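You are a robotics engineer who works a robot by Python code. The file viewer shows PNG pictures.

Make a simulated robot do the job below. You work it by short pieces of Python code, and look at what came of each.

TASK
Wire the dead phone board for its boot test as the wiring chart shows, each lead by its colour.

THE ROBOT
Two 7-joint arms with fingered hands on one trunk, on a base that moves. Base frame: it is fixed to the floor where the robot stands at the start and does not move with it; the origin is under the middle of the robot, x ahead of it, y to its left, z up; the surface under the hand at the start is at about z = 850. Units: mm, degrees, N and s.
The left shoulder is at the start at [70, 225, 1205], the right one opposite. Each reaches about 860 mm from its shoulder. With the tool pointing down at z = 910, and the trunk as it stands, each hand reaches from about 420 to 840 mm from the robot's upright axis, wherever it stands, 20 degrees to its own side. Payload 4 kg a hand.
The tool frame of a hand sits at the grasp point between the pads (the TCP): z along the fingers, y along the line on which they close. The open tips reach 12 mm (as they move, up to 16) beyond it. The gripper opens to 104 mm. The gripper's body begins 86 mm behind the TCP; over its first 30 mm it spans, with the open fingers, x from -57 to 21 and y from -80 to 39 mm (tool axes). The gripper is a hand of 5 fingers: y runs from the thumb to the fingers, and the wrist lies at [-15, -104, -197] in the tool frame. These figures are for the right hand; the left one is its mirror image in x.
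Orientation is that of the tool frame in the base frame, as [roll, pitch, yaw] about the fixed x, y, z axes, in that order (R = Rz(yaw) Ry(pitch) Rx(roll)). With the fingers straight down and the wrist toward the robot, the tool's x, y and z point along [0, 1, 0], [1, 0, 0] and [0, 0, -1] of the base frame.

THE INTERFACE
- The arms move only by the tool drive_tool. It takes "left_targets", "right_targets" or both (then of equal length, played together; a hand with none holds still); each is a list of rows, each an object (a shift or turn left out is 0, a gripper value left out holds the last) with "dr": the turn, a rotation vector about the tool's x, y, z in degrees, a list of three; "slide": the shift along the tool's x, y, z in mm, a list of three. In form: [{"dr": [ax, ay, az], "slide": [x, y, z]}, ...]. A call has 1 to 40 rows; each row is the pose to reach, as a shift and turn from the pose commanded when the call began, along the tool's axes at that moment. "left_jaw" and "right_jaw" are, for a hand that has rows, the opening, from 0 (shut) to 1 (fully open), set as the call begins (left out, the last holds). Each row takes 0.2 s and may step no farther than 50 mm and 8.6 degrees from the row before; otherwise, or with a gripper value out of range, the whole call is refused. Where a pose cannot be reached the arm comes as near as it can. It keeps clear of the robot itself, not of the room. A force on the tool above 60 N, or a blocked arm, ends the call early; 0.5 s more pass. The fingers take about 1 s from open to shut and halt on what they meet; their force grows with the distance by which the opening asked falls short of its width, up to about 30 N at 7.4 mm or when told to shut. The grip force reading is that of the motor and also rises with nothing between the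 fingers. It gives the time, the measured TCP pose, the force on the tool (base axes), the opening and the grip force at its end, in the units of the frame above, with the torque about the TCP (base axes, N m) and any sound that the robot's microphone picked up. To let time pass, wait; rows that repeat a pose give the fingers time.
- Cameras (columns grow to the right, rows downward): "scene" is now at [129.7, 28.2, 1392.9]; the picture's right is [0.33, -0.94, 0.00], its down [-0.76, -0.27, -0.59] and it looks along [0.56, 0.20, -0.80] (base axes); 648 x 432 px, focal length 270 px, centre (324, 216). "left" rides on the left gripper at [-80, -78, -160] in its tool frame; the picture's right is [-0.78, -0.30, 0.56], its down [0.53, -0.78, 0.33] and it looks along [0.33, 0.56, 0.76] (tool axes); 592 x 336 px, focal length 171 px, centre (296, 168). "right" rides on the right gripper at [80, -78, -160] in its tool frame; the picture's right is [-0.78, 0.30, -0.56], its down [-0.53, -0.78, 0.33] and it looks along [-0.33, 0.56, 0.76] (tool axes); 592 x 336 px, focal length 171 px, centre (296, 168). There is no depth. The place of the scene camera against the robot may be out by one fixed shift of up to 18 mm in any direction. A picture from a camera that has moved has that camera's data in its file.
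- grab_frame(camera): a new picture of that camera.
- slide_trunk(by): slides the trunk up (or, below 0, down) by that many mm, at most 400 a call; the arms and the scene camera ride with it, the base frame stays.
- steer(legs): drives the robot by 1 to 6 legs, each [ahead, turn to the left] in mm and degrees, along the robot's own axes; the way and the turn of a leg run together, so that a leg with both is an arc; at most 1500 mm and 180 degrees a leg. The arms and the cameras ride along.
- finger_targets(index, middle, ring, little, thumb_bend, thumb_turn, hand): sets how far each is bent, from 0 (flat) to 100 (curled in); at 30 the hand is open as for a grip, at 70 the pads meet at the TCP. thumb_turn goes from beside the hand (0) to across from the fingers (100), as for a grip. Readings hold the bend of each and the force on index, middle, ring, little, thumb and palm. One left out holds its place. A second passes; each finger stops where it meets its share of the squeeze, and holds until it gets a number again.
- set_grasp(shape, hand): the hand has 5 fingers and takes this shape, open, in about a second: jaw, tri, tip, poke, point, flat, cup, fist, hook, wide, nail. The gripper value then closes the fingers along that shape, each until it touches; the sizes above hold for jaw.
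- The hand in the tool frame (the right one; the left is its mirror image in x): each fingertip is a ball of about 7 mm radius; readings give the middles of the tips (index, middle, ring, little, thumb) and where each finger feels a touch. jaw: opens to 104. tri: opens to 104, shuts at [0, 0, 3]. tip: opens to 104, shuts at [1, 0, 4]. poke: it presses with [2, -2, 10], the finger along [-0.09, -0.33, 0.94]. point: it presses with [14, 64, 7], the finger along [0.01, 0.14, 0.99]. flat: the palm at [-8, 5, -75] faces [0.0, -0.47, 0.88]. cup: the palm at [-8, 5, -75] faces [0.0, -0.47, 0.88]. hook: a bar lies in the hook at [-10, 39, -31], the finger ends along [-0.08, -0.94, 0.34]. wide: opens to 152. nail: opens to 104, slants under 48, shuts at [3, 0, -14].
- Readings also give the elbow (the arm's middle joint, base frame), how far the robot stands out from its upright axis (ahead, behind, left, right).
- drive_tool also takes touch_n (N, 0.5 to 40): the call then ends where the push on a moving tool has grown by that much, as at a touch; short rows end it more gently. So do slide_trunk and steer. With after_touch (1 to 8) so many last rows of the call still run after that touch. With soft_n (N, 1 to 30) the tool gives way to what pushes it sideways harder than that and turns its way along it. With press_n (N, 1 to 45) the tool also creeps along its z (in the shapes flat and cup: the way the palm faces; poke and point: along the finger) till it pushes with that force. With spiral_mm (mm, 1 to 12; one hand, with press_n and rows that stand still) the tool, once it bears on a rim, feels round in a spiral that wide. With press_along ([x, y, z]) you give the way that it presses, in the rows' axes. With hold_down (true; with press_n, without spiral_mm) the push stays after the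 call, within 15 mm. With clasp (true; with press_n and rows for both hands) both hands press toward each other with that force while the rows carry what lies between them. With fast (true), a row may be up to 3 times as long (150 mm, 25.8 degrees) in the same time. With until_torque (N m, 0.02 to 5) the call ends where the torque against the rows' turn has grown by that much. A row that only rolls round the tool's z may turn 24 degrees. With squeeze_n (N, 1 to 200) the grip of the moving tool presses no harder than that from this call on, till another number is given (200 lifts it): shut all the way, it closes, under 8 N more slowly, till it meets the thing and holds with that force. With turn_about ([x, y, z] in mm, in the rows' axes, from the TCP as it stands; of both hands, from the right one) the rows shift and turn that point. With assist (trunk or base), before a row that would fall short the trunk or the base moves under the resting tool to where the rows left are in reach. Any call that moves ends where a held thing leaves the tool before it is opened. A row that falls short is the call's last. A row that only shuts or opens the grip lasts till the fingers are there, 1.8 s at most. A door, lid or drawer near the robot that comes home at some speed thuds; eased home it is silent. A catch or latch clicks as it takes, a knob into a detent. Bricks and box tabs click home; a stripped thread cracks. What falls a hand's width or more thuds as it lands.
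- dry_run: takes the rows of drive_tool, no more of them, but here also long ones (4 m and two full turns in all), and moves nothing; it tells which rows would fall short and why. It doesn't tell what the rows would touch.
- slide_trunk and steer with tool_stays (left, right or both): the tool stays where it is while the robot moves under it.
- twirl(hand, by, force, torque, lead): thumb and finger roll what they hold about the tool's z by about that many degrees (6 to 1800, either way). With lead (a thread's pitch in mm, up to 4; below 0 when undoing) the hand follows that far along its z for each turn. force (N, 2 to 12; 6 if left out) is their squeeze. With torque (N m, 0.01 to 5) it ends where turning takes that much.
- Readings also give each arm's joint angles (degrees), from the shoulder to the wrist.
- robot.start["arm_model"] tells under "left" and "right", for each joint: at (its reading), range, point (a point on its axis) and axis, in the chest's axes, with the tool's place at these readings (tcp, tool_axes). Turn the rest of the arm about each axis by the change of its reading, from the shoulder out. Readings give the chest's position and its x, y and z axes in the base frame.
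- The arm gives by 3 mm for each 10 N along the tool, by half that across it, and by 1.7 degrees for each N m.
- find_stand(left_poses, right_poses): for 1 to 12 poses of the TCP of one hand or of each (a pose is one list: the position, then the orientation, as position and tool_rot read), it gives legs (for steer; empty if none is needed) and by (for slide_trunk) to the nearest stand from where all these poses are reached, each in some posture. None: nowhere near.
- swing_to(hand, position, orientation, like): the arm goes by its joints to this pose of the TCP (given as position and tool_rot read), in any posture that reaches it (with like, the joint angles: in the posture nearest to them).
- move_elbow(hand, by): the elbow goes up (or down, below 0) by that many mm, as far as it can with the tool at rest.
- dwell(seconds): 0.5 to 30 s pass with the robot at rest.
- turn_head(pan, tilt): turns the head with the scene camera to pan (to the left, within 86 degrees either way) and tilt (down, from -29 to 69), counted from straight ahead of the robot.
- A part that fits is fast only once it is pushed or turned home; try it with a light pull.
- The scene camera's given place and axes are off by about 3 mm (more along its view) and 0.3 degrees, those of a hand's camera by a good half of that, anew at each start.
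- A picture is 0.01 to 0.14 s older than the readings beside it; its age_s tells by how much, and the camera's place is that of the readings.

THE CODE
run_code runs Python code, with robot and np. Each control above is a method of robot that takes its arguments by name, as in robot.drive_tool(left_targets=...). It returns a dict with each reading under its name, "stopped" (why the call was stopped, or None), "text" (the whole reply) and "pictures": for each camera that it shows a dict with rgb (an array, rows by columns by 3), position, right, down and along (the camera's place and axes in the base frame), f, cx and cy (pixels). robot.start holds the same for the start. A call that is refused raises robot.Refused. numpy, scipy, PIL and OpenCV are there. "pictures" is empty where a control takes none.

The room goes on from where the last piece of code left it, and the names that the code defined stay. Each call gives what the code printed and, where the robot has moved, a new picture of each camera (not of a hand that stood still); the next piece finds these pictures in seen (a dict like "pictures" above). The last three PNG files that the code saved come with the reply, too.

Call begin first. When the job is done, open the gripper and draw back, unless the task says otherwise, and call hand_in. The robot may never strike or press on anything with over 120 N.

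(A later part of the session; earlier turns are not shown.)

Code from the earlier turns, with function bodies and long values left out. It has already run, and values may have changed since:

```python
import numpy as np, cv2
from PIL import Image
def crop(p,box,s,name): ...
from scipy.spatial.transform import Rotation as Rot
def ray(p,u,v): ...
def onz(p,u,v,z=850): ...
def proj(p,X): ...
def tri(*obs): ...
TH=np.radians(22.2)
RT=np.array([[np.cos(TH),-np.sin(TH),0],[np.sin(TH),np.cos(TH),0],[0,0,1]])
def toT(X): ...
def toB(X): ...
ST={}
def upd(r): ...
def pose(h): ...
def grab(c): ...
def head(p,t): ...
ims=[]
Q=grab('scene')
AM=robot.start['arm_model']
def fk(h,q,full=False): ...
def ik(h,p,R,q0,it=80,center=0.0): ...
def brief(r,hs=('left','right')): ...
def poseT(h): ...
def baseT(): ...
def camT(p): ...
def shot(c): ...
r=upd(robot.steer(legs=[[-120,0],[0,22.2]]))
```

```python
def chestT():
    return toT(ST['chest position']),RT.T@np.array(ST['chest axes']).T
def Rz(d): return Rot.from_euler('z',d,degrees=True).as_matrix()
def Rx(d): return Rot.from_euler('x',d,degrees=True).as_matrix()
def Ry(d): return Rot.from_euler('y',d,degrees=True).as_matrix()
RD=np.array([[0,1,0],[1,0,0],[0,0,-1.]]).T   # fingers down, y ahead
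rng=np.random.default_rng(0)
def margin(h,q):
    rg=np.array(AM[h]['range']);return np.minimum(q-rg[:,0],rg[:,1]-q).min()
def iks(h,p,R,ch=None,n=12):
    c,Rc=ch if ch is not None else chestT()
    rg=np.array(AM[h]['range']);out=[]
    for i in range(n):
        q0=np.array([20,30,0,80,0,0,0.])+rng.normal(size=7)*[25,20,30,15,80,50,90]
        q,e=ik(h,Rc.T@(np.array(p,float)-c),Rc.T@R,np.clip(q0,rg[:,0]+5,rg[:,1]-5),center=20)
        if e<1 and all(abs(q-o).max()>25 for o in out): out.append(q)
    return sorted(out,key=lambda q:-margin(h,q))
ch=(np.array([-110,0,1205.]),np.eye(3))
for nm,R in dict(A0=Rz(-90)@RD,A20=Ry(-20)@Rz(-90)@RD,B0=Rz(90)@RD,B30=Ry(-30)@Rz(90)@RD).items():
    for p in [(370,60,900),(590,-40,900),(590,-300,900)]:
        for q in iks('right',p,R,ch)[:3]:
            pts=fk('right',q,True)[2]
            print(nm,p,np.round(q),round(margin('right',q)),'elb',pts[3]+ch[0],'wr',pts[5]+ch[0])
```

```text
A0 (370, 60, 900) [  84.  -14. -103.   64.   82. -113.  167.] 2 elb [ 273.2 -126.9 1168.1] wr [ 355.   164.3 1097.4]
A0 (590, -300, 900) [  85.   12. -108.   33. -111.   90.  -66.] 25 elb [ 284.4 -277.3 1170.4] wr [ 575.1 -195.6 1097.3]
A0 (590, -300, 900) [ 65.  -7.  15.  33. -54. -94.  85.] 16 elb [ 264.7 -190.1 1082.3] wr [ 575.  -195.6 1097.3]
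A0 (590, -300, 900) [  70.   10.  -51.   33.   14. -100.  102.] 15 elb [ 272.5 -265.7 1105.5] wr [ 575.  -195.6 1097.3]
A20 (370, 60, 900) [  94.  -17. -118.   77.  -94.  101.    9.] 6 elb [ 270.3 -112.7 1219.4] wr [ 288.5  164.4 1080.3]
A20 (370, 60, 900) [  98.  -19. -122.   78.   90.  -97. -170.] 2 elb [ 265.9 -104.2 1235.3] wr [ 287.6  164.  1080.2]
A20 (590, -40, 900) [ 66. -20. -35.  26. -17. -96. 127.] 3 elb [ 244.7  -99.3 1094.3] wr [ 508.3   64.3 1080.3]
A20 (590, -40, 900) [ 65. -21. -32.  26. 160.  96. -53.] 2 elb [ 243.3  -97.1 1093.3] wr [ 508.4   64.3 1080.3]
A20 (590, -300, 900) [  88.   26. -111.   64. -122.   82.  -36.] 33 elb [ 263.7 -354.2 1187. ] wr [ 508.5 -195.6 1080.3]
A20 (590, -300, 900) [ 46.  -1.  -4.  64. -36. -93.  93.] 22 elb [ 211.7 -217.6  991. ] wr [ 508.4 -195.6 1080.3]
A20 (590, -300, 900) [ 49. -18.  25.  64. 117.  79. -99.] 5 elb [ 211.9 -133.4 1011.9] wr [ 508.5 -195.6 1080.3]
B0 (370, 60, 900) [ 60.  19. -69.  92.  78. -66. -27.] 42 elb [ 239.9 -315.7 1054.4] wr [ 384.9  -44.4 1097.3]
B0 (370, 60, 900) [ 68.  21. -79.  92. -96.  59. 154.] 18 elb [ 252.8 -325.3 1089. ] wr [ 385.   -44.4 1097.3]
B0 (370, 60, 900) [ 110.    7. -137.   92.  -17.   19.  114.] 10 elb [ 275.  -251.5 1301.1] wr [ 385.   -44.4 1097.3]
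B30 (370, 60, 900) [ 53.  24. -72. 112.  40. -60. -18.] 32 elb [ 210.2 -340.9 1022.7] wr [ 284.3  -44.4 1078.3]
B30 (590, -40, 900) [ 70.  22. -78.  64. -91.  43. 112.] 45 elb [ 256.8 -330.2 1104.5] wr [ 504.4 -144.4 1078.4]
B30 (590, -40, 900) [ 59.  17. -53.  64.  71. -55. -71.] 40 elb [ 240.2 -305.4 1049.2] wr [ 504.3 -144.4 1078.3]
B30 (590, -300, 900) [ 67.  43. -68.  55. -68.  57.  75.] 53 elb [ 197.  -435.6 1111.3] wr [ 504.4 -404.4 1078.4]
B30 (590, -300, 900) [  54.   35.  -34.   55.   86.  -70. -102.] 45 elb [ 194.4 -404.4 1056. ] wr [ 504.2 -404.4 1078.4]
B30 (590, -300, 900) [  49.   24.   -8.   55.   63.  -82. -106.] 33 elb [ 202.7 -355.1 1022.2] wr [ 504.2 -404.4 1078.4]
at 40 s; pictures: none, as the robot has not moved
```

```python
CMD={}
def rows_to(h,p,R,step=30,rstep=6,start=None,nmin=1):
    p0,R0=start if start is not None else poseT(h)
    d=R0.T@(np.array(p,float)-p0);rv=np.degrees(Rot.from_matrix(R0.T@R).as_rotvec())
    n=int(max(nmin,np.ceil(np.linalg.norm(d)/step),np.ceil(np.linalg.norm(rv)/rstep)))
    return [dict(slide=(d*i/n).tolist(),dr=(rv*i/n).tolist()) for i in range(1,n+1)]
def drive(h,rows,jaw=None,**kw):
    a={h+'_targets':rows}
    if jaw is not None:a[h+'_jaw']=jaw
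    return upd(robot.drive_tool(**a,**kw))
def goto(h,p,R=None,step=30,rstep=6,jaw=None,check=True,**kw):
    if R is None:R=poseT(h)[1]
    rows=rows_to(h,p,R,step,rstep)
    if len(rows)>40:
        r=drive(h,rows[:36],jaw,**kw)
        if r['stopped']: print('STOP',r['stopped']);return r
        return goto(h,p,R,step,rstep,jaw,**kw)
    r=drive(h,rows,jaw,**kw)
    p1,R1=poseT(h)
    e=np.linalg.norm(p1-p);er=np.degrees(Rot.from_matrix(R1.T@R).magnitude())
    if r['stopped'] or e>3 or er>2: print('goto',h,'stop',r['stopped'],'err',p1-p,round(er,1))
    return r
def dry(h,p,R):
    r=robot.dry_run(**{h+'_targets':rows_to(h,p,R,45,8)});print(r['text']);return r
def swing(h,p,R,like=None):
    a=dict(hand=h,position=toB(p).tolist(),orientation=Rot.from_matrix(RT@R).as_euler('xyz',degrees=True).tolist())
    if like is not None:a['like']=[float(x) for x in like]
    return upd(robot.swing_to(**a))
for q in iks('right',(450,-200,1120),RD): print(np.round(q))
dry('right',(450,-200,1120),RD)
r=goto('right',(400,-200,1200),RD);brief(r,['right'])
r=goto('right',(450,-200,1120),RD);brief(r,['right'])
H1=shot('right')
```

```text
[ 104.   56.  -87.  109. -107.   79. -126.]
[ 93.  55. -73. 109.  68. -85.  51.]
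every row is in reach
right fingertips at the last pose, as now bent (base frame): [[547.0, 6.0, 1118.0], [493.0, -26.0, 1167.0], [496.0, -42.0, 1175.0], [499.0, -53.0, 1181.0], [438.0, -38.0, 1119.0]]
goto right stop None err [ 0.9  0.5 -3.1] 0.2
t=46 stop=None
 right p=[ 400.9 -199.5 1196.9] rpy=[-179.8    0.1   90.1] F=[-0.7 -0.1 -0.5] gap=89.8 ff=[0.1, 0.0, 0.0, 0.0, 0.1, 0.1] q=[110  58 -78 112  81 -90  53]
t=47 stop=None
 right p=[ 450.1 -202.4 1120.9] rpy=[179.9  -0.1  89.7] F=[-0.9  0.6 -0.7] gap=89.8 ff=[0.0, 0.0, 0.0, 0.1, 0.1, 0.1] q=[100  56 -82 109  71 -81  53]
at 48 s; pictures: scene, right
```

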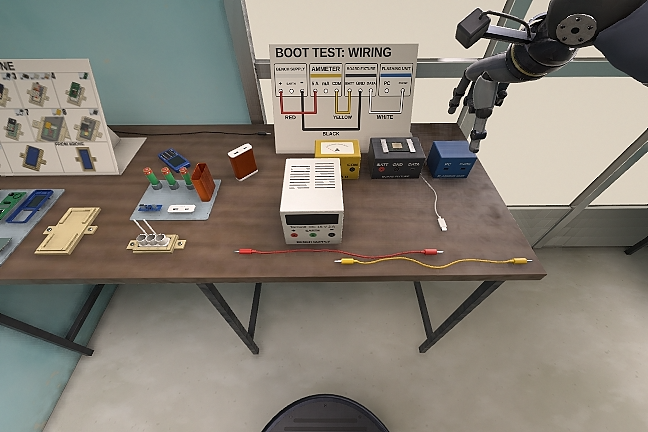

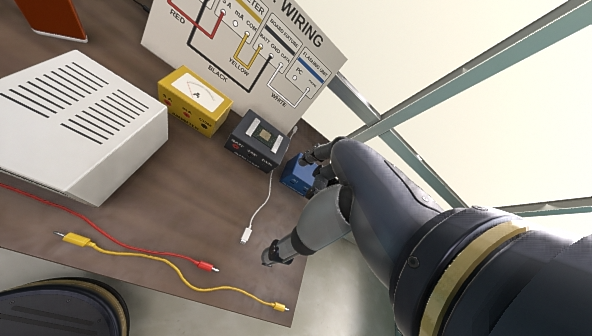

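```python
r=goto('right',(500,-240,980),RD);H2=shot('right')
r=goto('right',(520,-200,980),Rz(45)@RD);H3=shot('right')
r=goto('right',(520,-160,1040),Rz(90)@RD);H4=shot('right')
r=goto('right',(640,-130,1050),Rz(90)@RD);H5=shot('right')
brief(r,['right'])
S3=shot('scene')
for p,n in[(H2,'a'),(H3,'b'),(H5,'c')]: crop(p,(0,0,400,336),3,n+'.png')
```

```text
goto right stop None err [-59.2 -12.8  -4.9] 0.3
t=58 stop=None
 right p=[ 580.8 -142.8 1045.1] rpy=[-179.8   -0.1  179.8] F=[-0.3 -0.2 -0.1] gap=89.8 ff=[0.0, 0.0, 0.0, 0.0, 0.0, 0.0] q=[ 91  11 -75  12 112 -93 -87]
at 59 s; pictures: scene, right, a.png, b.png, c.png
```

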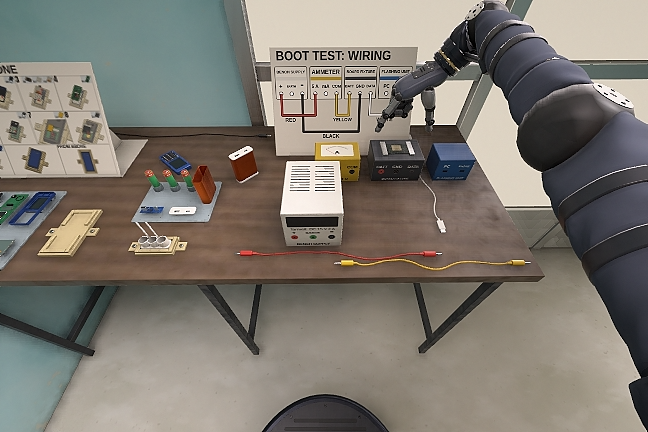

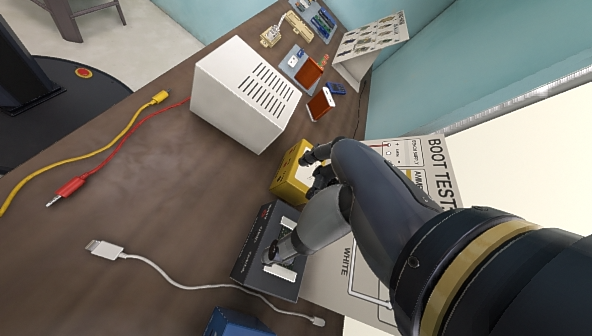

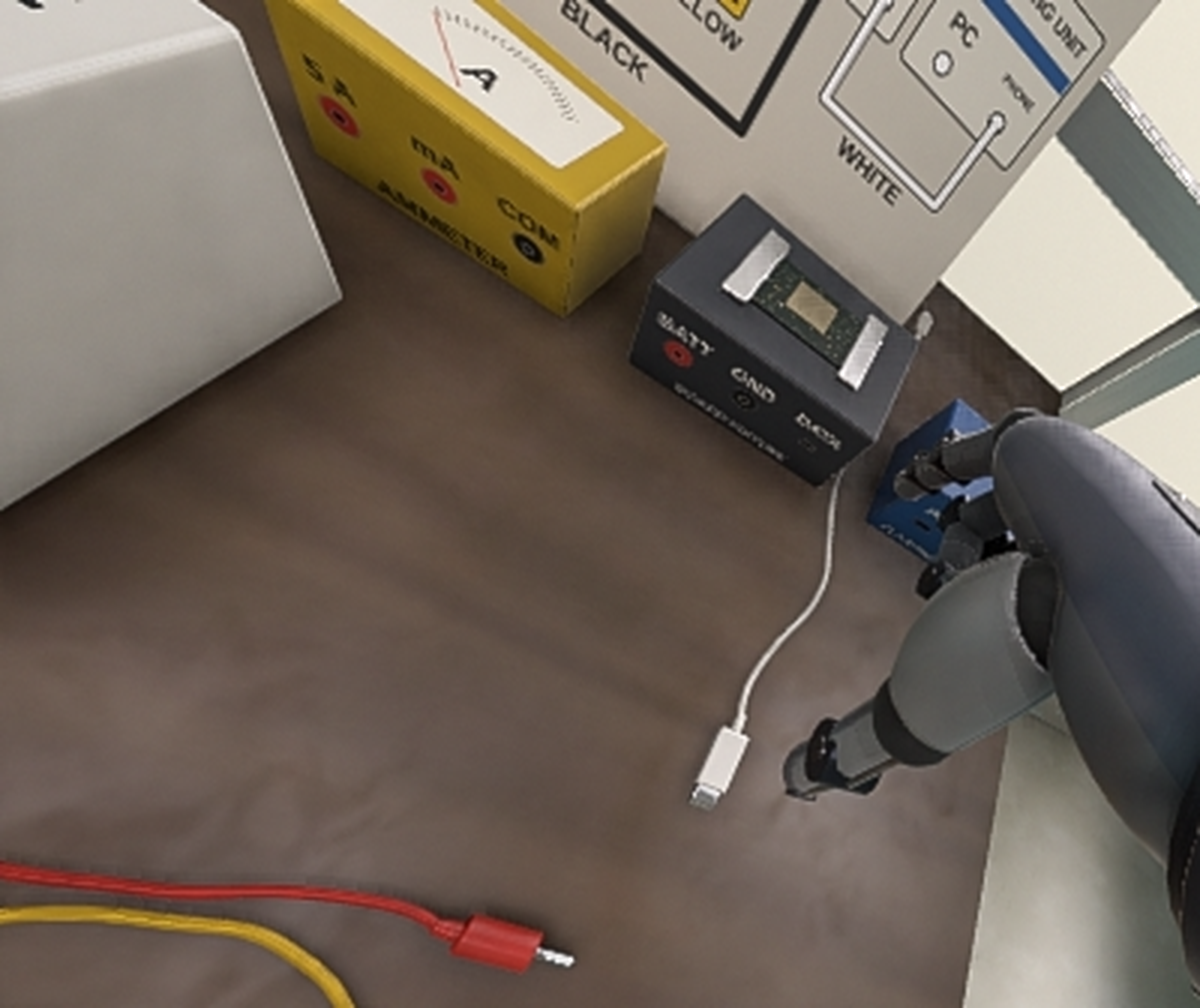

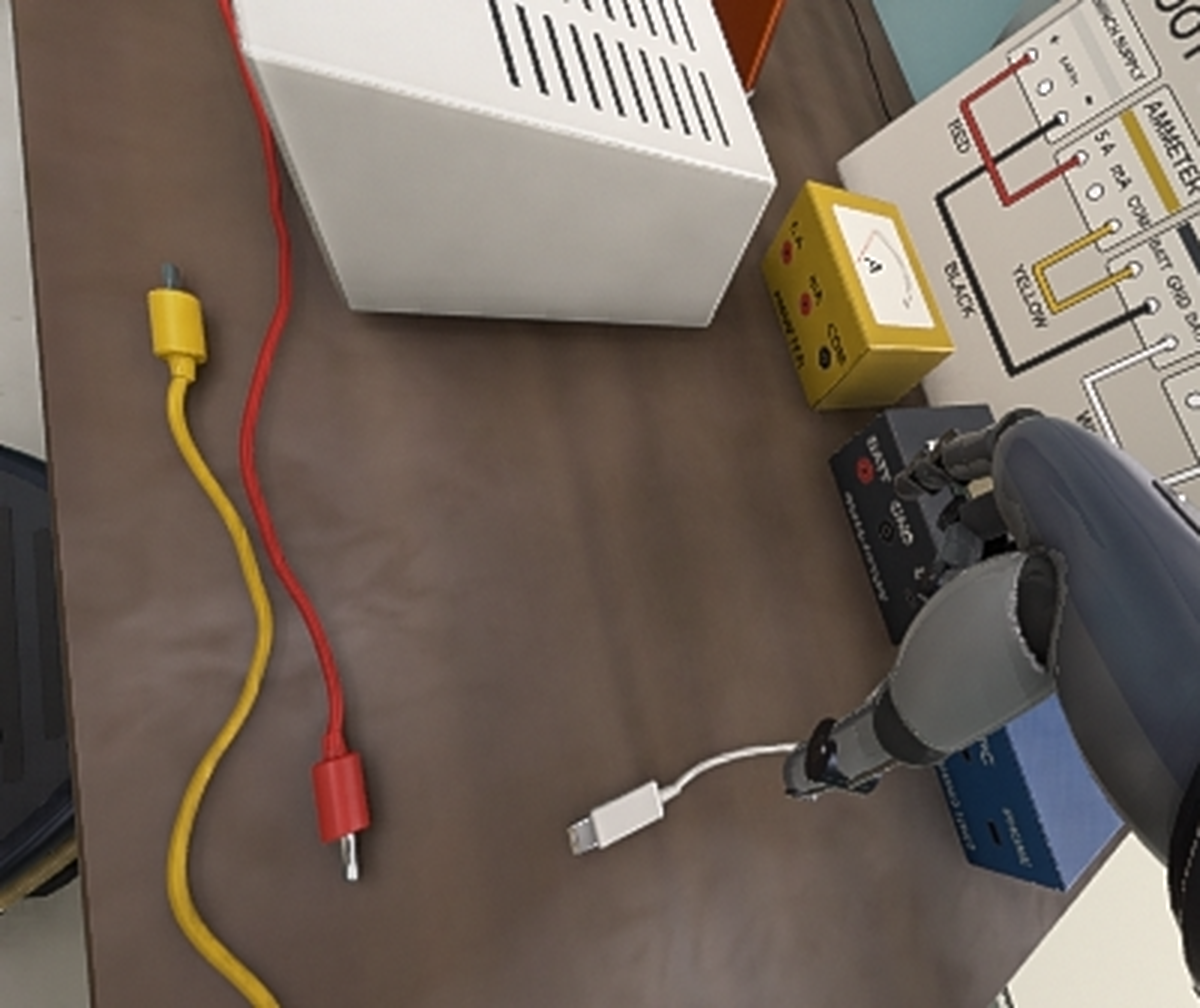

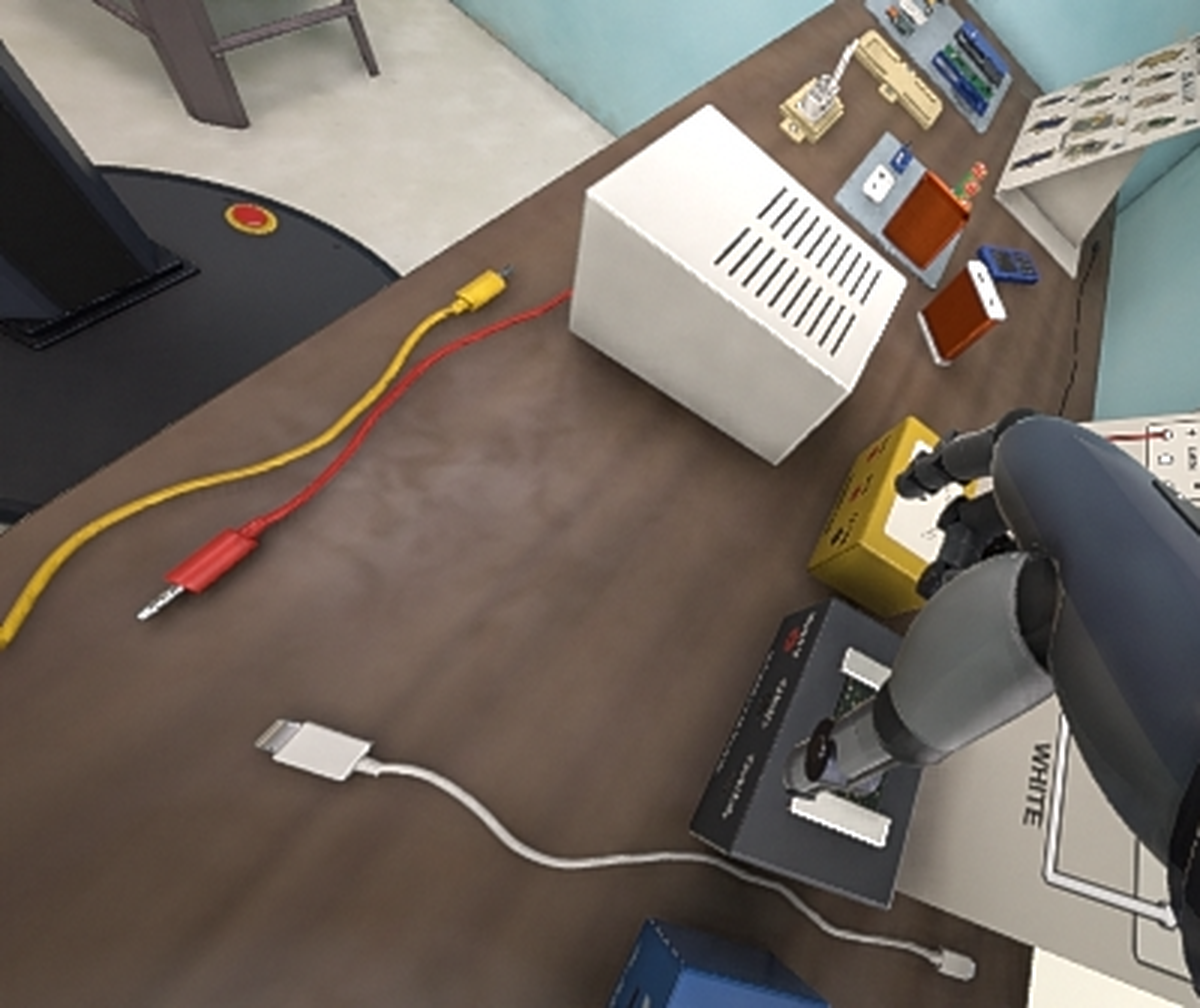

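```python
r=goto('right',(520,-160,1045),Rz(90)@RD)
def T3(*o): return tri(*[(p,u/3,v/3) for p,u,v in o])
for n,o in dict(supBBR=[(H2,342,296),(H3,709,326),(H5,776,466)],supTBR=[(H2,238,30),(H3,776,183),(H5,852,388)],supBFR=[(H3,352,310),(H5,570,329)],supTFR=[(H3,244,50),(H5,587,190)],
 amBFR=[(H2,563,316),(H3,816,410),(H5,808,572)],amTFR=[(H2,578,209),(H3,866,346),(H5,856,546)],amTFL=[(H3,808,181),(H5,911,416)],amTBR=[(H2,666,147),(H3,951,348)],
 s5A=[(H2,339,116),(H3,787,252),(H5,876,455)],mA=[(H2,438,186),(H3,806,303),(H5,858,494)],COM=[(H2,528,248),(H3,825,357),(H5,840,537)],BATT=[(H2,678,352),(H3,865,469),(H5,792,640)],GND=[(H2,743,399),(H3,886,531),(H5,765,722)],
 fixBFR=[(H2,818,486),(H3,895,646),(H5,691,832)],fixTFL=[(H2,656,281),(H3,881,410),(H5,832,600)],redRtip=[(H2,575,961),(H3,351,880),(H5,139,618)],usbA=[(H2,722,760),(H3,627,812),(H5,322,751)],usbC=[(H2,925,323),(H5,957,963)]).items():
    print(n,*T3(*o))
```

```text
supBBR [551.2   3.  859.5] [2.9, 1.6, 1.9]
supTBR [551.2   4.5 975.4] [1.2, 2.0, 0.7]
supBFR [386.7  -0.4 862.7] [0.4, 0.4]
supTFR [384.9   1.4 976.6] [0.6, 0.6]
amBFR [613.1 -58.6 853.7] [3.5, 2.8, 1.6]
amTFR [610.7 -58.9 932. ] [3.3, 0.8, 3.5]
amTFL [610.6  58.6 935.3] [0.1, 0.1]
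amTBR [702.  -49.8 919.7] [0.3, 0.3]
s5A [615.6  50.7 883.5] [1.9, 1.3, 0.9]
mA [614.1   6.6 885.2] [2.2, 1.3, 1.6]
COM [614.7 -35.2 884.3] [1.9, 1.1, 1.2]
BATT [ 611.3 -120.3  888. ] [2.7, 1.0, 2.1]
GND [ 623.6 -163.8  869.8] [4.1, 2.5, 6.6]
fixBFR [ 614.8 -235.2  848.5] [2.7, 0.9, 2.1]
fixTFL [612.9 -96.7 922.1] [2.1, 0.8, 2.2]
redRtip [ 356.5 -229.3  855. ] [1.7, 0.5, 1.6]
usbA [ 440.9 -251.5  854.7] [2.2, 1.1, 2.1]
usbC [ 827.  -254.9  855.5] [1.6, 1.6]
at 62 s; pictures: scene, right
```

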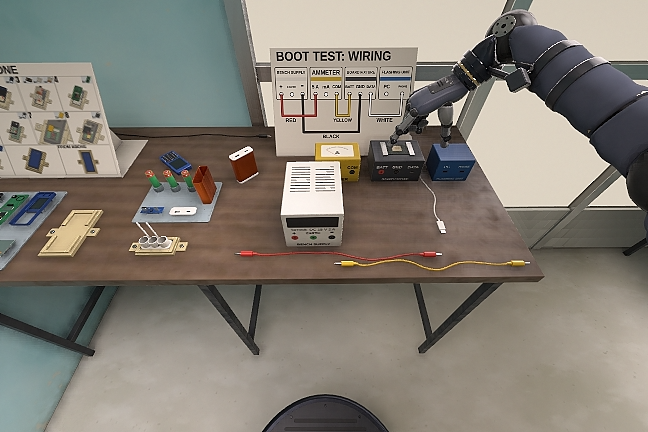

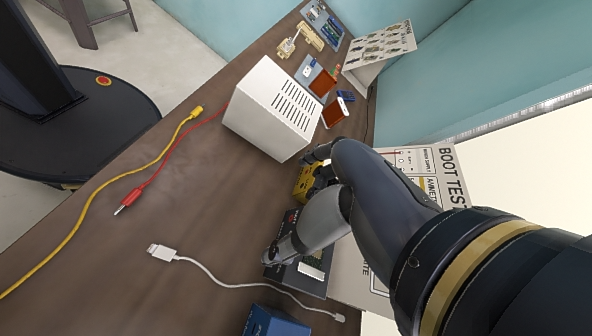

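```python
DB=[]
def rec(c,wait=True):
    if wait: upd(robot.dwell(seconds=0.5))
    p=shot(c);p['cam']=c;p['st']=dict(ST);p['id']=len(DB)
    p['tools']={h:poseT(h) for h in('left','right')};p['chest']=chestT()
    DB.append(p);return p
goto('right',(450,-200,1080),Rz(45)@RD)
r=upd(robot.steer(legs=[[60,0.5]]));print(baseT())
for p,R in [((500,-200,1080),RD),((520,-260,990),Rz(20)@RD),((520,-300,1000),Ry(-25)@Rz(0)@RD),((540,-200,1000),Ry(-25)@Rz(45)@RD),((520,-180,1000),Rz(60)@RD),((580,-160,1050),Rz(90)@RD),((520,-150,1060),Ry(-25)@Rz(90)@RD),((500,-60,1090),Rz(45)@RD),((400,-100,1080),Ry(-25)@Rz(10)@RD),((450,-330,1050),Ry(-15)@Rz(-25)@RD),((420,-330,980),Rz(30)@RD)]:
    r=goto('right',p,R);rec('right')
brief(r,['right'])
for pn,t in[(0,50),(-20,40),(20,55)]:
    head(pn,t);rec('scene')
head(0,50)
ims=[p['rgb'] for p in DB[:11]]+[np.zeros_like(DB[0]['rgb'])]
Image.fromarray(np.vstack([np.hstack(ims[i:i+3]) for i in range(0,12,3)])).save('a.png')
```

```text
[-47.7  45.6   0. ]
goto right stop None err [-3.4  0.8  0.7] 0.3
goto right stop None err [ 2.3 -2.5 -0.5] 0.1
goto right stop None err [ 1.5  3.1 -1.1] 0.4
goto right stop None err [13.9  6.5  1.6] 6.7
goto right stop None err [ 2.2 -3.9 -0.7] 0.3
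goto right stop None err [-0.3  3.1  0.9] 0.2
t=99 stop=None
 right p=[ 419.5 -326.8  981.2] rpy=[180.    0.  120.2] F=[0.4 0.5 0.2] gap=89.8 ff=[0.1, 0.0, 0.0, 0.1, 0.0, 0.1] q=[ 80  88 -89 114  89 -45  -6]
at 108 s; pictures: scene, right, left, a.png
```

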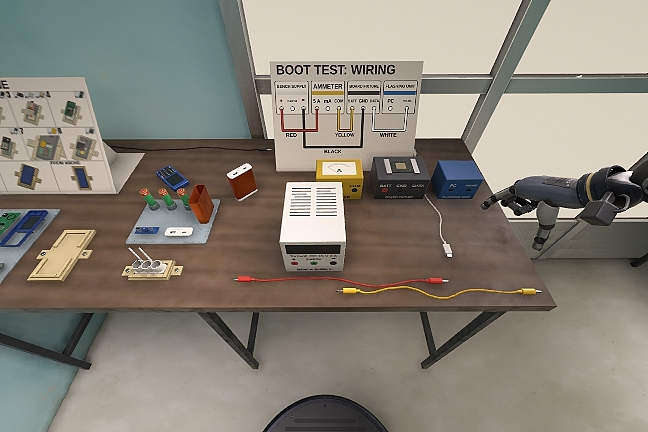

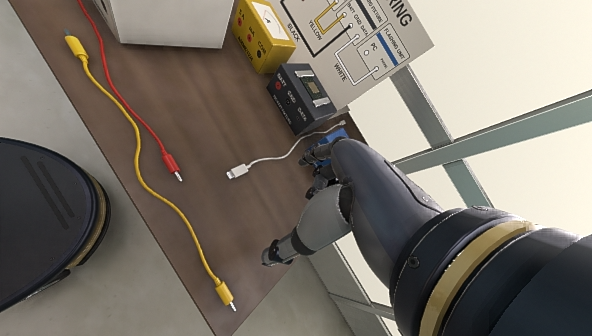

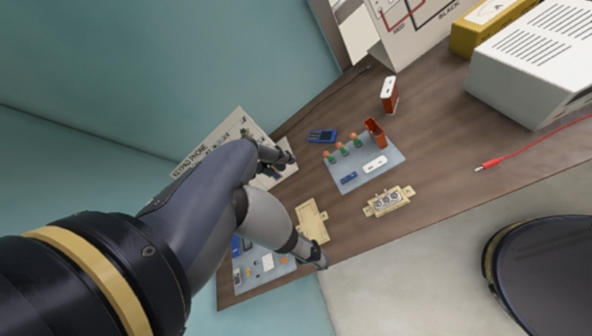

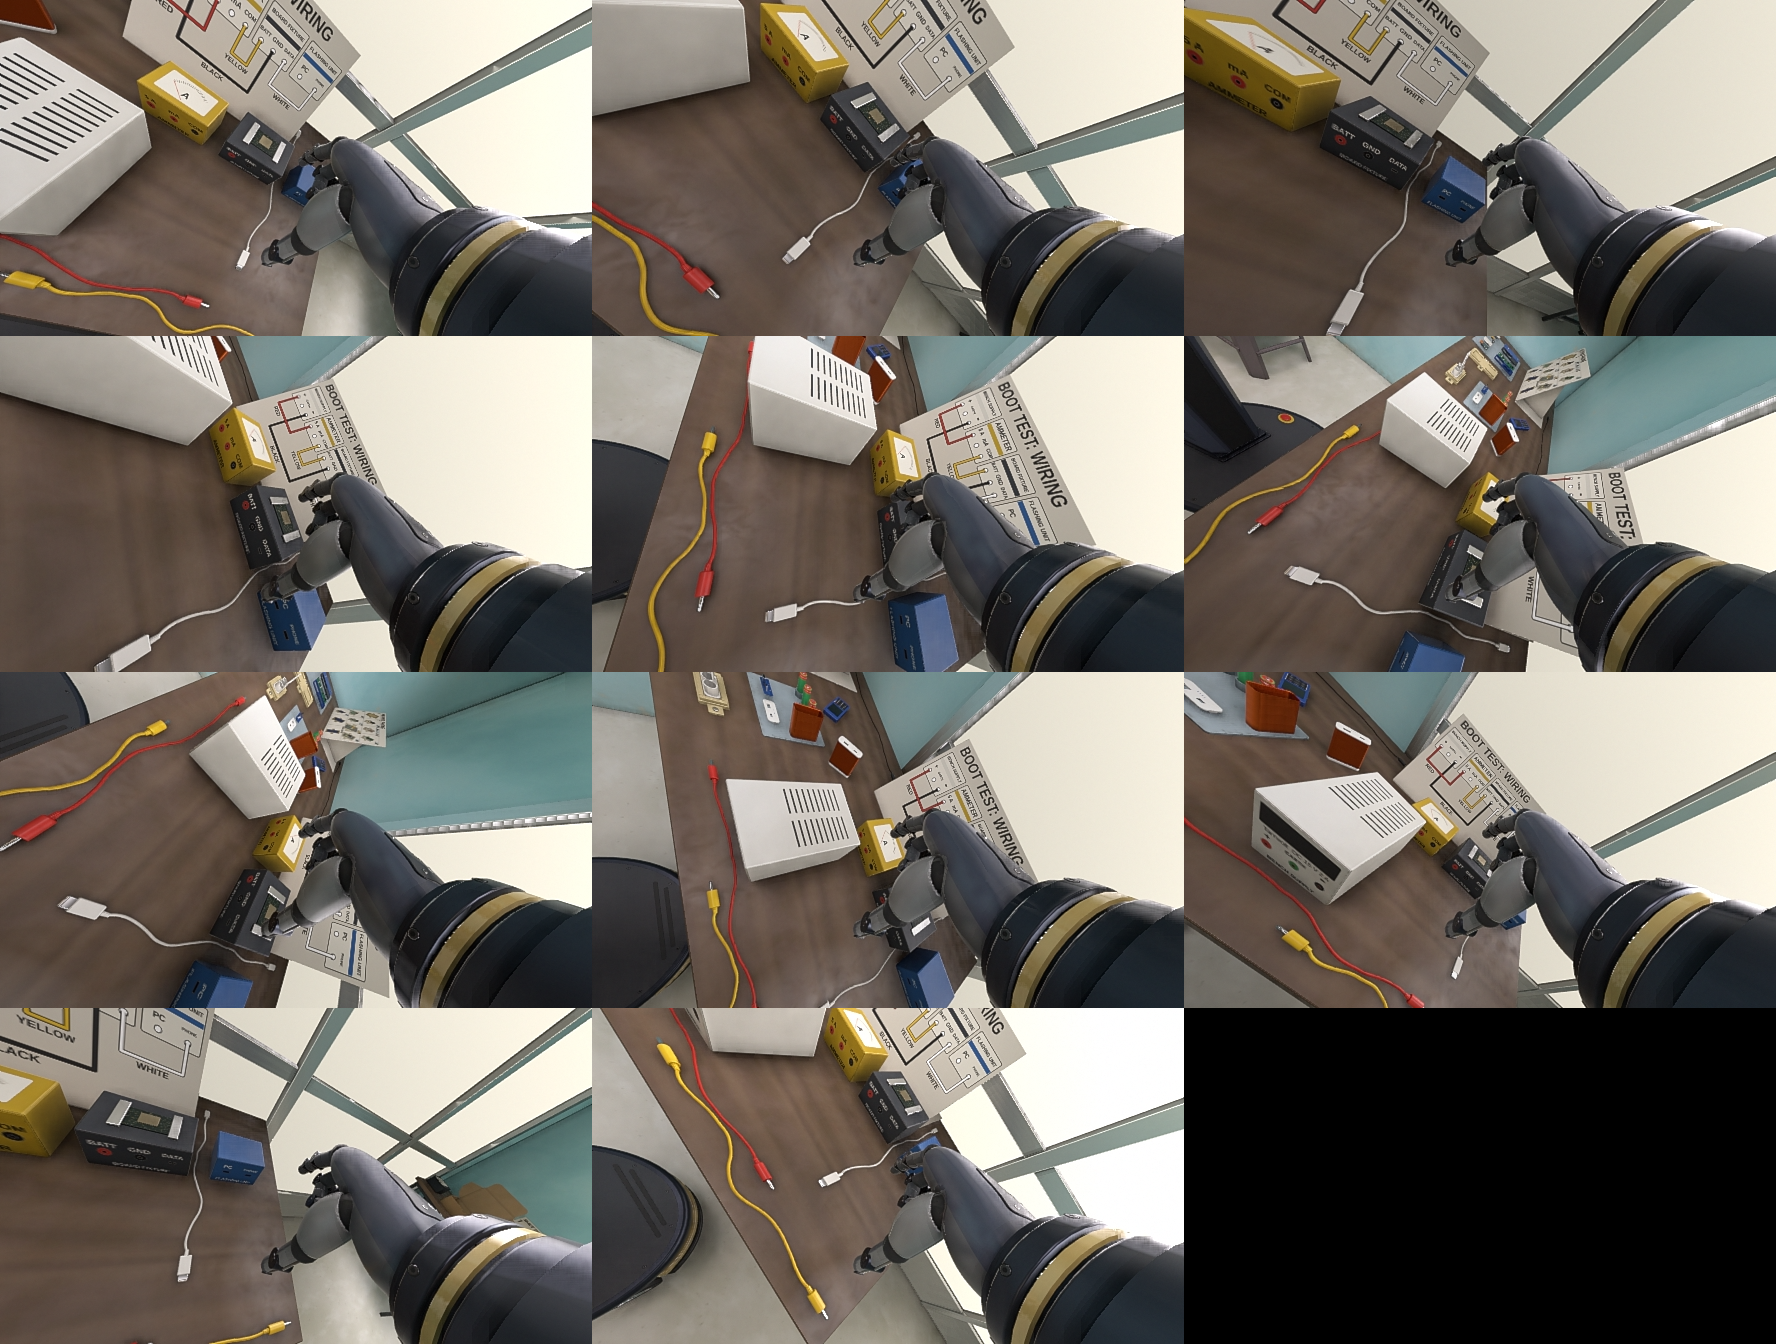

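```python
goto('right',(420,-380,1080),Rz(30)@RD)
upd(robot.set_grasp(shape='tip',hand='left'))
n0=len(DB)
for p,R in [((420,400,1150),RD),((480,300,1080),RD),((430,220,1080),Ry(-25)@RD),((420,100,1120),Ry(-20)@Rz(-15)@RD),((500,60,1100),Rz(-40)@RD),((520,230,1080),Rz(-70)@RD),((600,300,1080),Rz(-30)@RD),((620,380,1120),Ry(-10)@Rz(20)@RD),((560,420,1200),Ry(-10)@Rz(50)@RD)]:
    r=goto('left',p,R);rec('left')
brief(r,['left'])
ims=[p['rgb'] for p in DB[n0:]]
Image.fromarray(np.vstack([np.hstack(ims[i:i+3]) for i in range(0,9,3)])).save('a.png')
```

```text
goto left stop None err [-3.  -1.7 -0.4] 0.4
goto left stop None err [0.8 2.4 2.5] 0.2
goto left stop None err [ 3.7  0.5 -0.1] 0.8
goto left stop None err [-17.1   8.6   3.3] 6.8
goto left stop None err [0.7 2.6 1.8] 0.6
t=135 stop=None
 left p=[ 562.1  420.9 1199.3] rpy=[173.2   7.5 139.9] F=[-0.6 -0.5  0.3] gap=103.9 ff=[0.0, 0.0, 0.1, 0.0, 0.0, 0.0] q=[-35 136  37  95  81 -71  95]
at 136 s; pictures: scene, right, left, a.png
```

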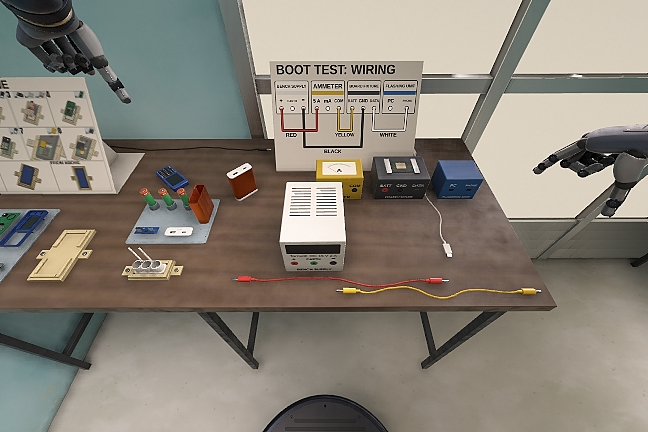

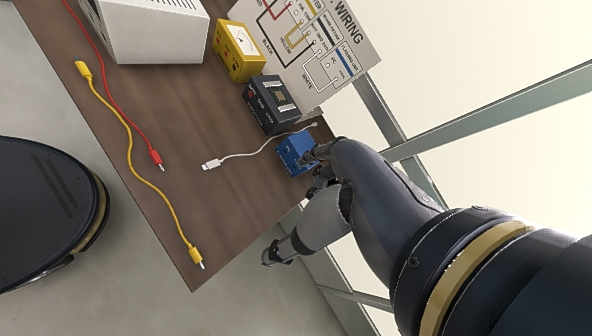

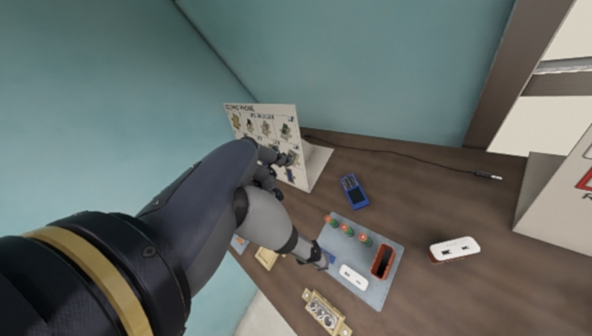

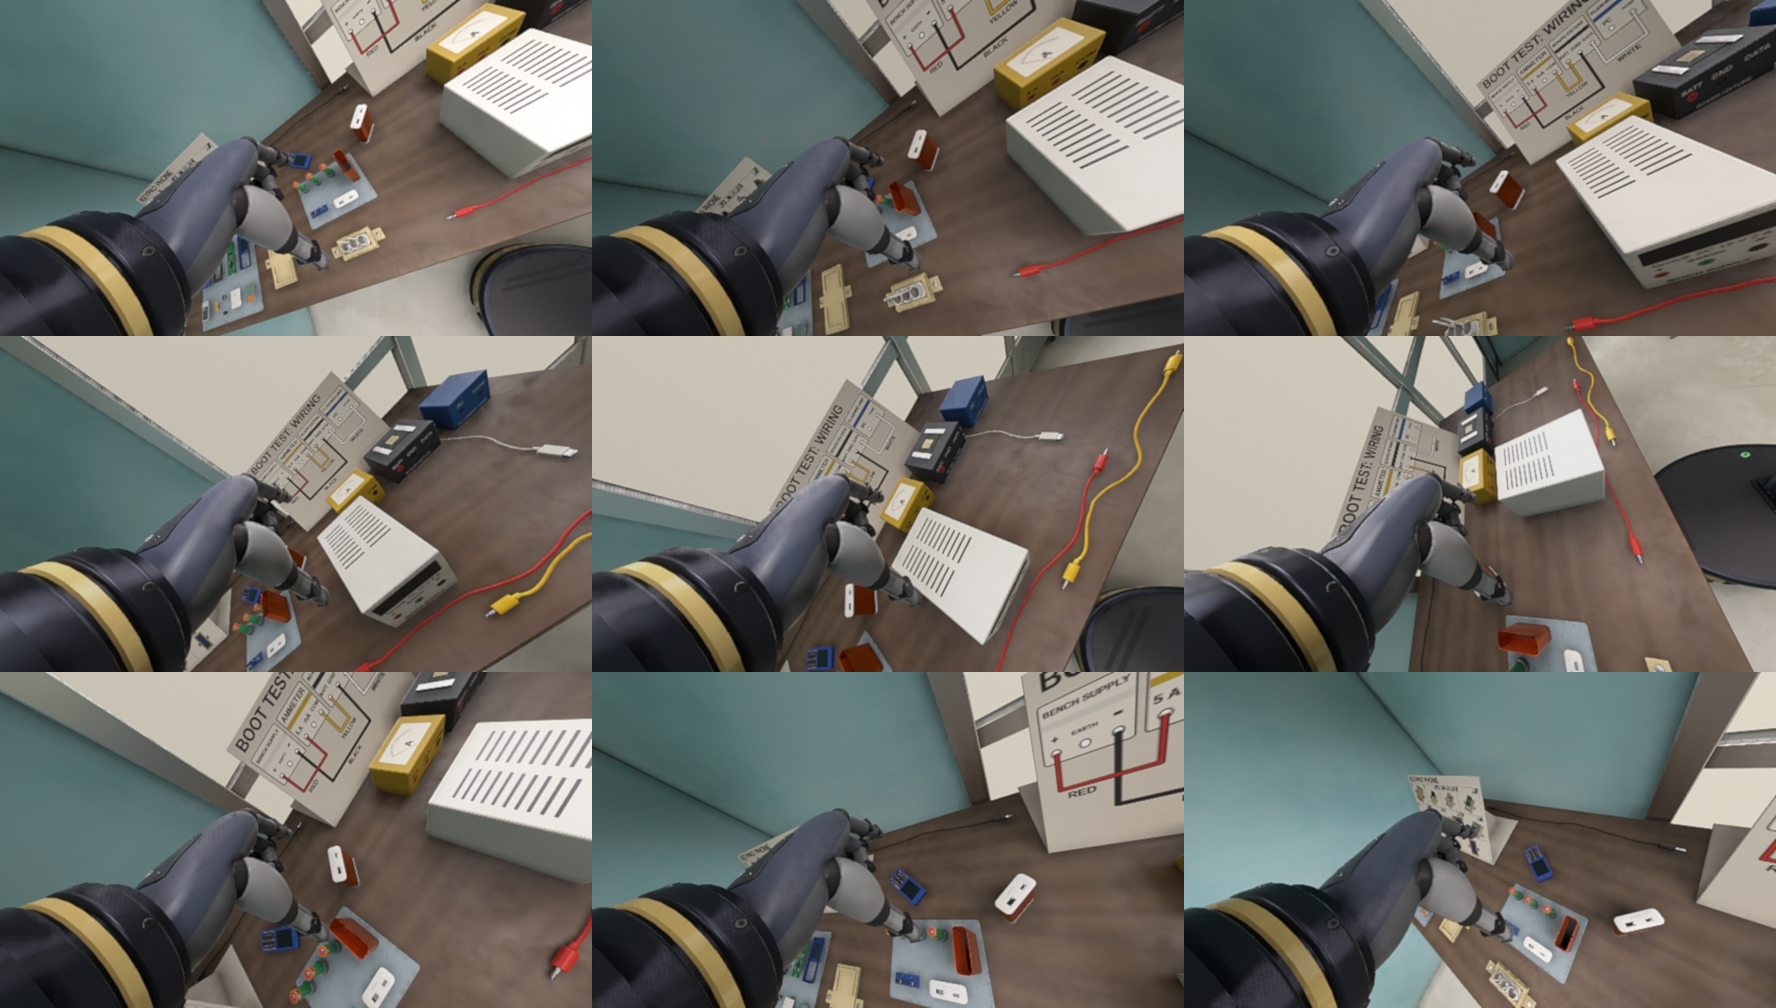

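```python
import time
from scipy.optimize import least_squares
from scipy.sparse import lil_matrix
t0=time.time()
sift=cv2.SIFT_create(contrastThreshold=0.02)
def handmask(c):
    m=np.full((432,648) if c=='scene' else (336,592),255,np.uint8)
    if c!='scene':
        poly=np.array([(292,150),(335,130),(440,200),(592,205),(592,336),(385,336),(380,260),(340,240),(262,278),(252,250),(295,215)])
        if c=='left':poly[:,0]=592-poly[:,0]
        cv2.fillPoly(m,[poly.astype(np.int32)],0)
    return m
def feats(p):
    g=cv2.cvtColor(p['rgb'],cv2.COLOR_RGB2GRAY);g=cv2.resize(g,None,fx=2,fy=2,interpolation=cv2.INTER_CUBIC)
    m=cv2.resize(handmask(p['cam']),None,fx=2,fy=2,interpolation=cv2.INTER_NEAREST)
    k,d=sift.detectAndCompute(g,m)
    d=np.sqrt(d/d.sum(1,keepdims=True))
    return (np.array([x.pt for x in k])+0.25)/2,d    # pixel-corner coordinates
for p in DB: p['k'],p['d']=feats(p)
print([len(p['k']) for p in DB])
def rays(p,uv):
    d=p['along'][None]+np.outer((uv[:,0]-p['cx'])/p['f'],p['right'])+np.outer((uv[:,1]-p['cy'])/p['f'],p['down'])
    return d/np.linalg.norm(d,axis=1,keepdims=True)
M=[]
for i,a in enumerate(DB):
    for j,b in enumerate(DB):
        if j<=i:continue
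        bl=b['position']-a['position']
        if np.linalg.norm(bl)<40:continue
        S=a['d']@b['d'].T;o=np.argsort(-S,1)[:,:2];ii=np.arange(len(S))
        d1=np.sqrt(2-2*S[ii,o[:,0]].clip(max=1));d2=np.sqrt(2-2*S[ii,o[:,1]].clip(max=1))
        ok=(d1<0.75*d2)&(S.argmax(0)[o[:,0]]==ii)
        ia=ii[ok];ib=o[ok,0];ra=rays(a,a['k'][ia]);rb=rays(b,b['k'][ib])
        n=np.cross(ra,rb);nn=np.linalg.norm(n,axis=1);dist=abs(n@bl)/nn
        ta=np.einsum('ij,ij->i',np.cross(bl,rb),n)/nn**2;tb=np.einsum('ij,ij->i',np.cross(bl,ra),n)/nn**2
        X=a['position']+ra*ta[:,None]
        g=(dist<(22 if 'scene' in(a['cam'],b['cam']) else 8))&(ta>60)&(tb>60)&(nn>0.12)&(X[:,2]>830)&(X[:,2]<1200)&(X[:,0]>280)&(X[:,0]<900)
        M+=[(i,x,j,y) for x,y in zip(ia[g],ib[g])]
par={}
def fnd(x):
    while par.setdefault(x,x)!=x:x=par[x]
    return x
key=lambda i,x:(i,)+tuple(np.round(DB[i]['k'][x],2))
for i,x,j,y in M: par[fnd(key(i,x))]=fnd(key(j,y))
tr={}
for x in list(par):tr.setdefault(fnd(x),[]).append(x)
TR=[t for t in tr.values() if len(set(x[0] for x in t))==len(t)]
print(len(M),len(TR),np.bincount([len(t) for t in TR]),np.bincount([x[0] for t in TR for x in t]),time.time()-t0)
```

```text
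[3023, 2482, 2652, 2321, 2720, 2792, 2496, 2518, 2703, 2787, 2788, 5474, 6586, 8105, 945, 759, 1503, 1266, 1054, 991, 1136, 754, 533]
8659 2095 [   0    0 1224  366  159  100   64   56   30   33   19   21   17    5    0    0    1] [431 381 372 392 406 237 238 342 387 211 376 299 307 378 145 194 372 303 278 157 310 107  78] 67.47325420379639
at 136 s; pictures: none, as the robot has not moved
```

```python
CI={'right':0,'left':1,'scene':2}
def camfix(p,c,dp=np.zeros(6)):
    # c: rot(3,deg) pos(3,mm, camera axes) fscale k1 ; scene: + shift(3) in chest axes
    k=CI[p['cam']];v=c[8*k:8*k+8]
    A=np.array([p['right'],p['down'],p['along']]).T
    U,_,Vt=np.linalg.svd(A);A=U@Vt
    o=p['position']+A@(v[3:6]+dp[3:])
    if k==2:o=o+p['chest'][1]@c[24:27]
    return o,A@Rot.from_rotvec(np.radians(v[:3]+dp[:3])).as_matrix(),p['f']*(1+v[6]/100),v[7]/100
def prj(cf,p,X):
    o,A,f,k1=cf;q=(np.atleast_2d(X)-o)@A;x=q[:,:2]/q[:,2:];r2=(x**2).sum(1,keepdims=True)
    return x*(1+k1*r2)*f+[p['cx'],p['cy']]
def unprj(cf,p,uv):
    o,A,f,k1=cf;xd=(np.atleast_2d(uv)-[p['cx'],p['cy']])/f;x=xd.copy()
    for _ in range(6):x=xd/(1+k1*(x**2).sum(1,keepdims=True))
    d=np.c_[x,np.ones(len(x))]@A.T;return d/np.linalg.norm(d,axis=1,keepdims=True)
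TS=[t for t in TR if len(t)>=3]
oi=np.array([x[0] for t in TS for x in t]);ot=np.array([n for n,t in enumerate(TS) for x in t]);ouv=np.array([x[1:] for t in TS for x in t])
NI=len(DB);w=np.ones(len(oi))
def resid(x,ret=False):
    c=x[:27];dp=x[27:].reshape(NI,6);cf=[camfix(DB[i],c,dp[i]) for i in range(NI)]
    D=np.zeros((len(oi),3));O=D.copy()
    for i in range(NI):
        m=oi==i;D[m]=unprj(cf[i],DB[i],ouv[m]);O[m]=cf[i][0]
    Mm=(np.eye(3)-D[:,:,None]*D[:,None,:])*(w*wd)[:,None,None]
    A=np.zeros((len(TS),3,3));b=np.zeros((len(TS),3));np.add.at(A,ot,Mm);np.add.at(b,ot,np.einsum('nij,nj->ni',Mm,O))
    X=np.linalg.solve(A+1e-9*np.eye(3),b[...,None])[...,0];e=np.zeros((len(oi),2))
    for i in range(NI):
        m=oi==i;e[m]=prj(cf[i],DB[i],X[ot[m]])-ouv[m]
    if ret:return X,e,np.linalg.norm(X[ot]-O,axis=1)
    sg=np.r_[[.3]*3,[2]*3,.5,2,[.3]*3,[2]*3,.5,2,[.4]*3,[3]*3,.5,2,[12]*3]
    return np.r_[(e*np.sqrt(w)[:,None]).ravel()/0.4,c/sg,(dp/[.08,.08,.08,.4,.4,.4]).ravel()]
x=np.zeros(27+6*NI);wd=np.ones(len(oi));t0=time.time()
for it in range(6):
    X,e,ds=resid(x,True);wd=(300/ds.clip(80))**2;en=np.linalg.norm(e,axis=1);w=1/(1+(en/(2 if it<2 else 0.6))**2)**2
    r0=resid(x);J=np.array([(resid(x+1e-3*np.eye(len(x))[k])-r0)/1e-3 for k in range(len(x))]).T
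    x=x-np.linalg.lstsq(J,r0,rcond=None)[0]
    print(it,np.median(en),time.time()-t0)
with np.printoptions(precision=2):
    print(x[:24].reshape(3,8),x[24:27]);print(np.sqrt(np.diag(np.linalg.inv(J.T@J)))[:27]);print(x[27:].reshape(NI,6))
```

```text
0 1.374332252506326 2.046268939971924
1 0.27200331465033134 4.193371057510376
2 0.23120026662506923 6.100534439086914
3 0.20115650773277755 8.01940131187439
4 0.18879787782137614 9.934030055999756
5 0.1838544189058901 12.037169933319092
[[ 0.15  0.05 -0.18  2.51  0.25  0.61  0.01  0.01]
 [ 0.06  0.08 -0.16 -0.61 -2.16  2.85 -0.04 -0.04]
 [ 0.11 -0.13  0.06 -0.46 -1.52  2.7   0.02 -0.08]] [ -6.09   1.79 -11.66]
[0.05 0.05 0.05 0.41 0.35 0.65 0.12 0.05 0.05 0.06 0.05 0.51 0.45 0.79 0.15 0.07 0.08 0.07 0.06 1.35 2.07 2.26 0.24 0.1  1.49 1.52 3.07]
[[-0.05 -0.03 -0.06  0.02  0.16 -0.17]
 [ 0.05 -0.03  0.01 -0.18 -0.17  0.07]
 [ 0.02  0.02 -0.03  0.23 -0.01 -0.03]
 [ 0.02 -0.    0.06 -0.03 -0.07 -0.02]
 [-0.03 -0.02  0.04 -0.09  0.32 -0.07]
 [-0.07  0.02 -0.03  0.04  0.32 -0.22]
 [-0.05  0.02 -0.09  0.04  0.08  0.33]
 [-0.   -0.1   0.06 -0.29 -0.1   0.1 ]
 [ 0.01  0.1   0.08  0.53 -0.26  0.14]
 [-0.    0.01 -0.06 -0.18  0.14  0.1 ]
 [ 0.13  0.02 -0.    0.   -0.4  -0.2 ]
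 [-0.01 -0.01  0.    0.01  0.04 -0.03]
 [ 0.02  0.02  0.02  0.05 -0.07  0.01]
 [-0.01 -0.01 -0.02 -0.07  0.01  0.07]
 [-0.03 -0.03 -0.05  0.05 -0.03 -0.07]
 [-0.04  0.03 -0.    0.11  0.14  0.12]
 [ 0.08 -0.01 -0.05 -0.29 -0.17 -0.24]
 [-0.14  0.07 -0.03  0.31  0.54 -0.51]
 [ 0.02 -0.03  0.05 -0.01 -0.12  0.41]
 [ 0.09  0.04  0.01  0.08 -0.33  0.05]
 [-0.02 -0.07 -0.01 -0.24 -0.02  0.03]
 [ 0.03 -0.03  0.05 -0.15 -0.04  0.11]
 [ 0.02  0.04  0.02  0.11 -0.06  0.23]]
at 136 s; pictures: none, as the robot has not moved
```

```python
CAL=x[:27].copy();CAL[[6,7,14,15,22,23]]=0
DP=x[27:].reshape(NI,6).copy()
def fixcam(p,dp=np.zeros(6)):
    if 'raw' not in p:p['raw']={k:p[k] for k in('position','right','down','along','f','cam','chest')}
    o,A,f,k1=camfix(p['raw'],CAL,dp);p['position']=o;p['right'],p['down'],p['along']=A.T;return p
for i,p in enumerate(DB):fixcam(p,DP[i])
_rec=rec
def rec(c,wait=True): return fixcam(_rec(c,wait))
def projN(p,X):
    q=np.asarray(X,float)-p['position'];z=q@p['along']
    return np.stack([p['cx']+p['f']*(q@p['right'])/z,p['cy']+p['f']*(q@p['down'])/z],-1),z
def rect(p,o,u,v,W,H,s=4,interp=cv2.INTER_CUBIC):
    gx,gy=np.meshgrid((np.arange(int(W*s))+.5)/s,(np.arange(int(H*s))+.5)/s)
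    X=np.array(o,float)+gx[...,None]*np.array(u,float)+gy[...,None]*np.array(v,float)
    uv,z=projN(p,X);uv[z<1]=-99;uv=(uv-0.5).astype(np.float32)
    return cv2.remap(p['rgb'],uv[...,0],uv[...,1],interp)
def face(p,a,b0,b1,z0,z1,s=4,gain=1):
    im=rect(p,(a,b0,z1),(0,-1,0),(0,0,-1),b0-b1,z1-z0,s);im=(255*(im/255.)**(1/gain)).astype(np.uint8)
    for b in range(int(np.ceil(b1/10))*10,int(b0)+1,10):
        X=int((b0-b)*s);cv2.line(im,(X,0),(X,6),(0,255,255),1)
        if b%20==0:cv2.putText(im,str(b),(X-12,18),0,0.4,(0,255,255),1)
    for z in range(int(np.ceil(z0/10))*10,int(z1)+1,10):
        Y=int((z1-z)*s);cv2.line(im,(0,Y),(6,Y),(0,255,255),1);cv2.putText(im,str(z),(8,Y+4),0,0.35,(0,255,255),1)
    return im
def top(p,z,a0,a1,b0,b1,s=4,gain=1,st=10):
    im=rect(p,(a1,b0,z),(0,-1,0),(-1,0,0),b0-b1,a1-a0,s);im=(255*(im/255.)**(1/gain)).astype(np.uint8)
    for b in range(int(np.ceil(b1/st))*st,int(b0)+1,st):
        X=int((b0-b)*s);cv2.line(im,(X,0),(X,6),(0,255,255),1)
        if b%(2*st)==0:cv2.putText(im,str(b),(X-12,18),0,0.4,(0,255,255),1)
    for a in range(int(np.ceil(a0/st))*st,int(a1)+1,st):
        Y=int((a1-a)*s);cv2.line(im,(0,Y),(6,Y),(0,255,255),1);cv2.putText(im,str(a),(8,Y+4),0,0.35,(0,255,255),1)
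    return im
def save(im,n): Image.fromarray(im).save(n)
X,e,ds=resid(x,True)
gd=np.array([np.linalg.norm(e[ot==n],axis=1).max()<0.8 for n in range(len(TS))])
Xf=X[gd&(abs(X[:,0]-613)<10)&(X[:,2]>855)&(X[:,2]<920)&(X[:,1]<70)];print(Xf[np.argsort(-Xf[:,1])])
Xf=X[gd&(abs(X[:,0]-385)<15)&(X[:,2]>860)&(X[:,2]<980)&(X[:,1]<140)&(X[:,1]>-10)];print(Xf[np.argsort(-Xf[:,1])])
Xf=X[gd&(X[:,0]>720)&(X[:,0]<850)&(X[:,2]>900)&(abs(X[:,1])<260)];print('chart',np.linalg.lstsq(np.c_[np.ones(len(Xf)),Xf[:,1],Xf[:,2]-850],Xf[:,0],rcond=None)[0]*[1,100,100])
save(np.vstack([face(DB[i],613,80,-400,845,945,3.3,1.6) for i in(2,3,9,1)]),'a.png')
```

```text
[[ 618.5   28.3  882.9]
 [ 612.8    2.3  893.3]
 [ 613.     1.7  890.8]
 [ 614.5  -14.4  864.9]
 [ 612.3  -38.5  894. ]
 [ 612.8  -43.5  901.8]
 [ 609.4 -124.1  891.8]
 [ 614.2 -130.   916.7]]
[[392.3   1.8 974. ]]
chart [728.    1.7  55.4]
at 136 s; pictures: a.png
```

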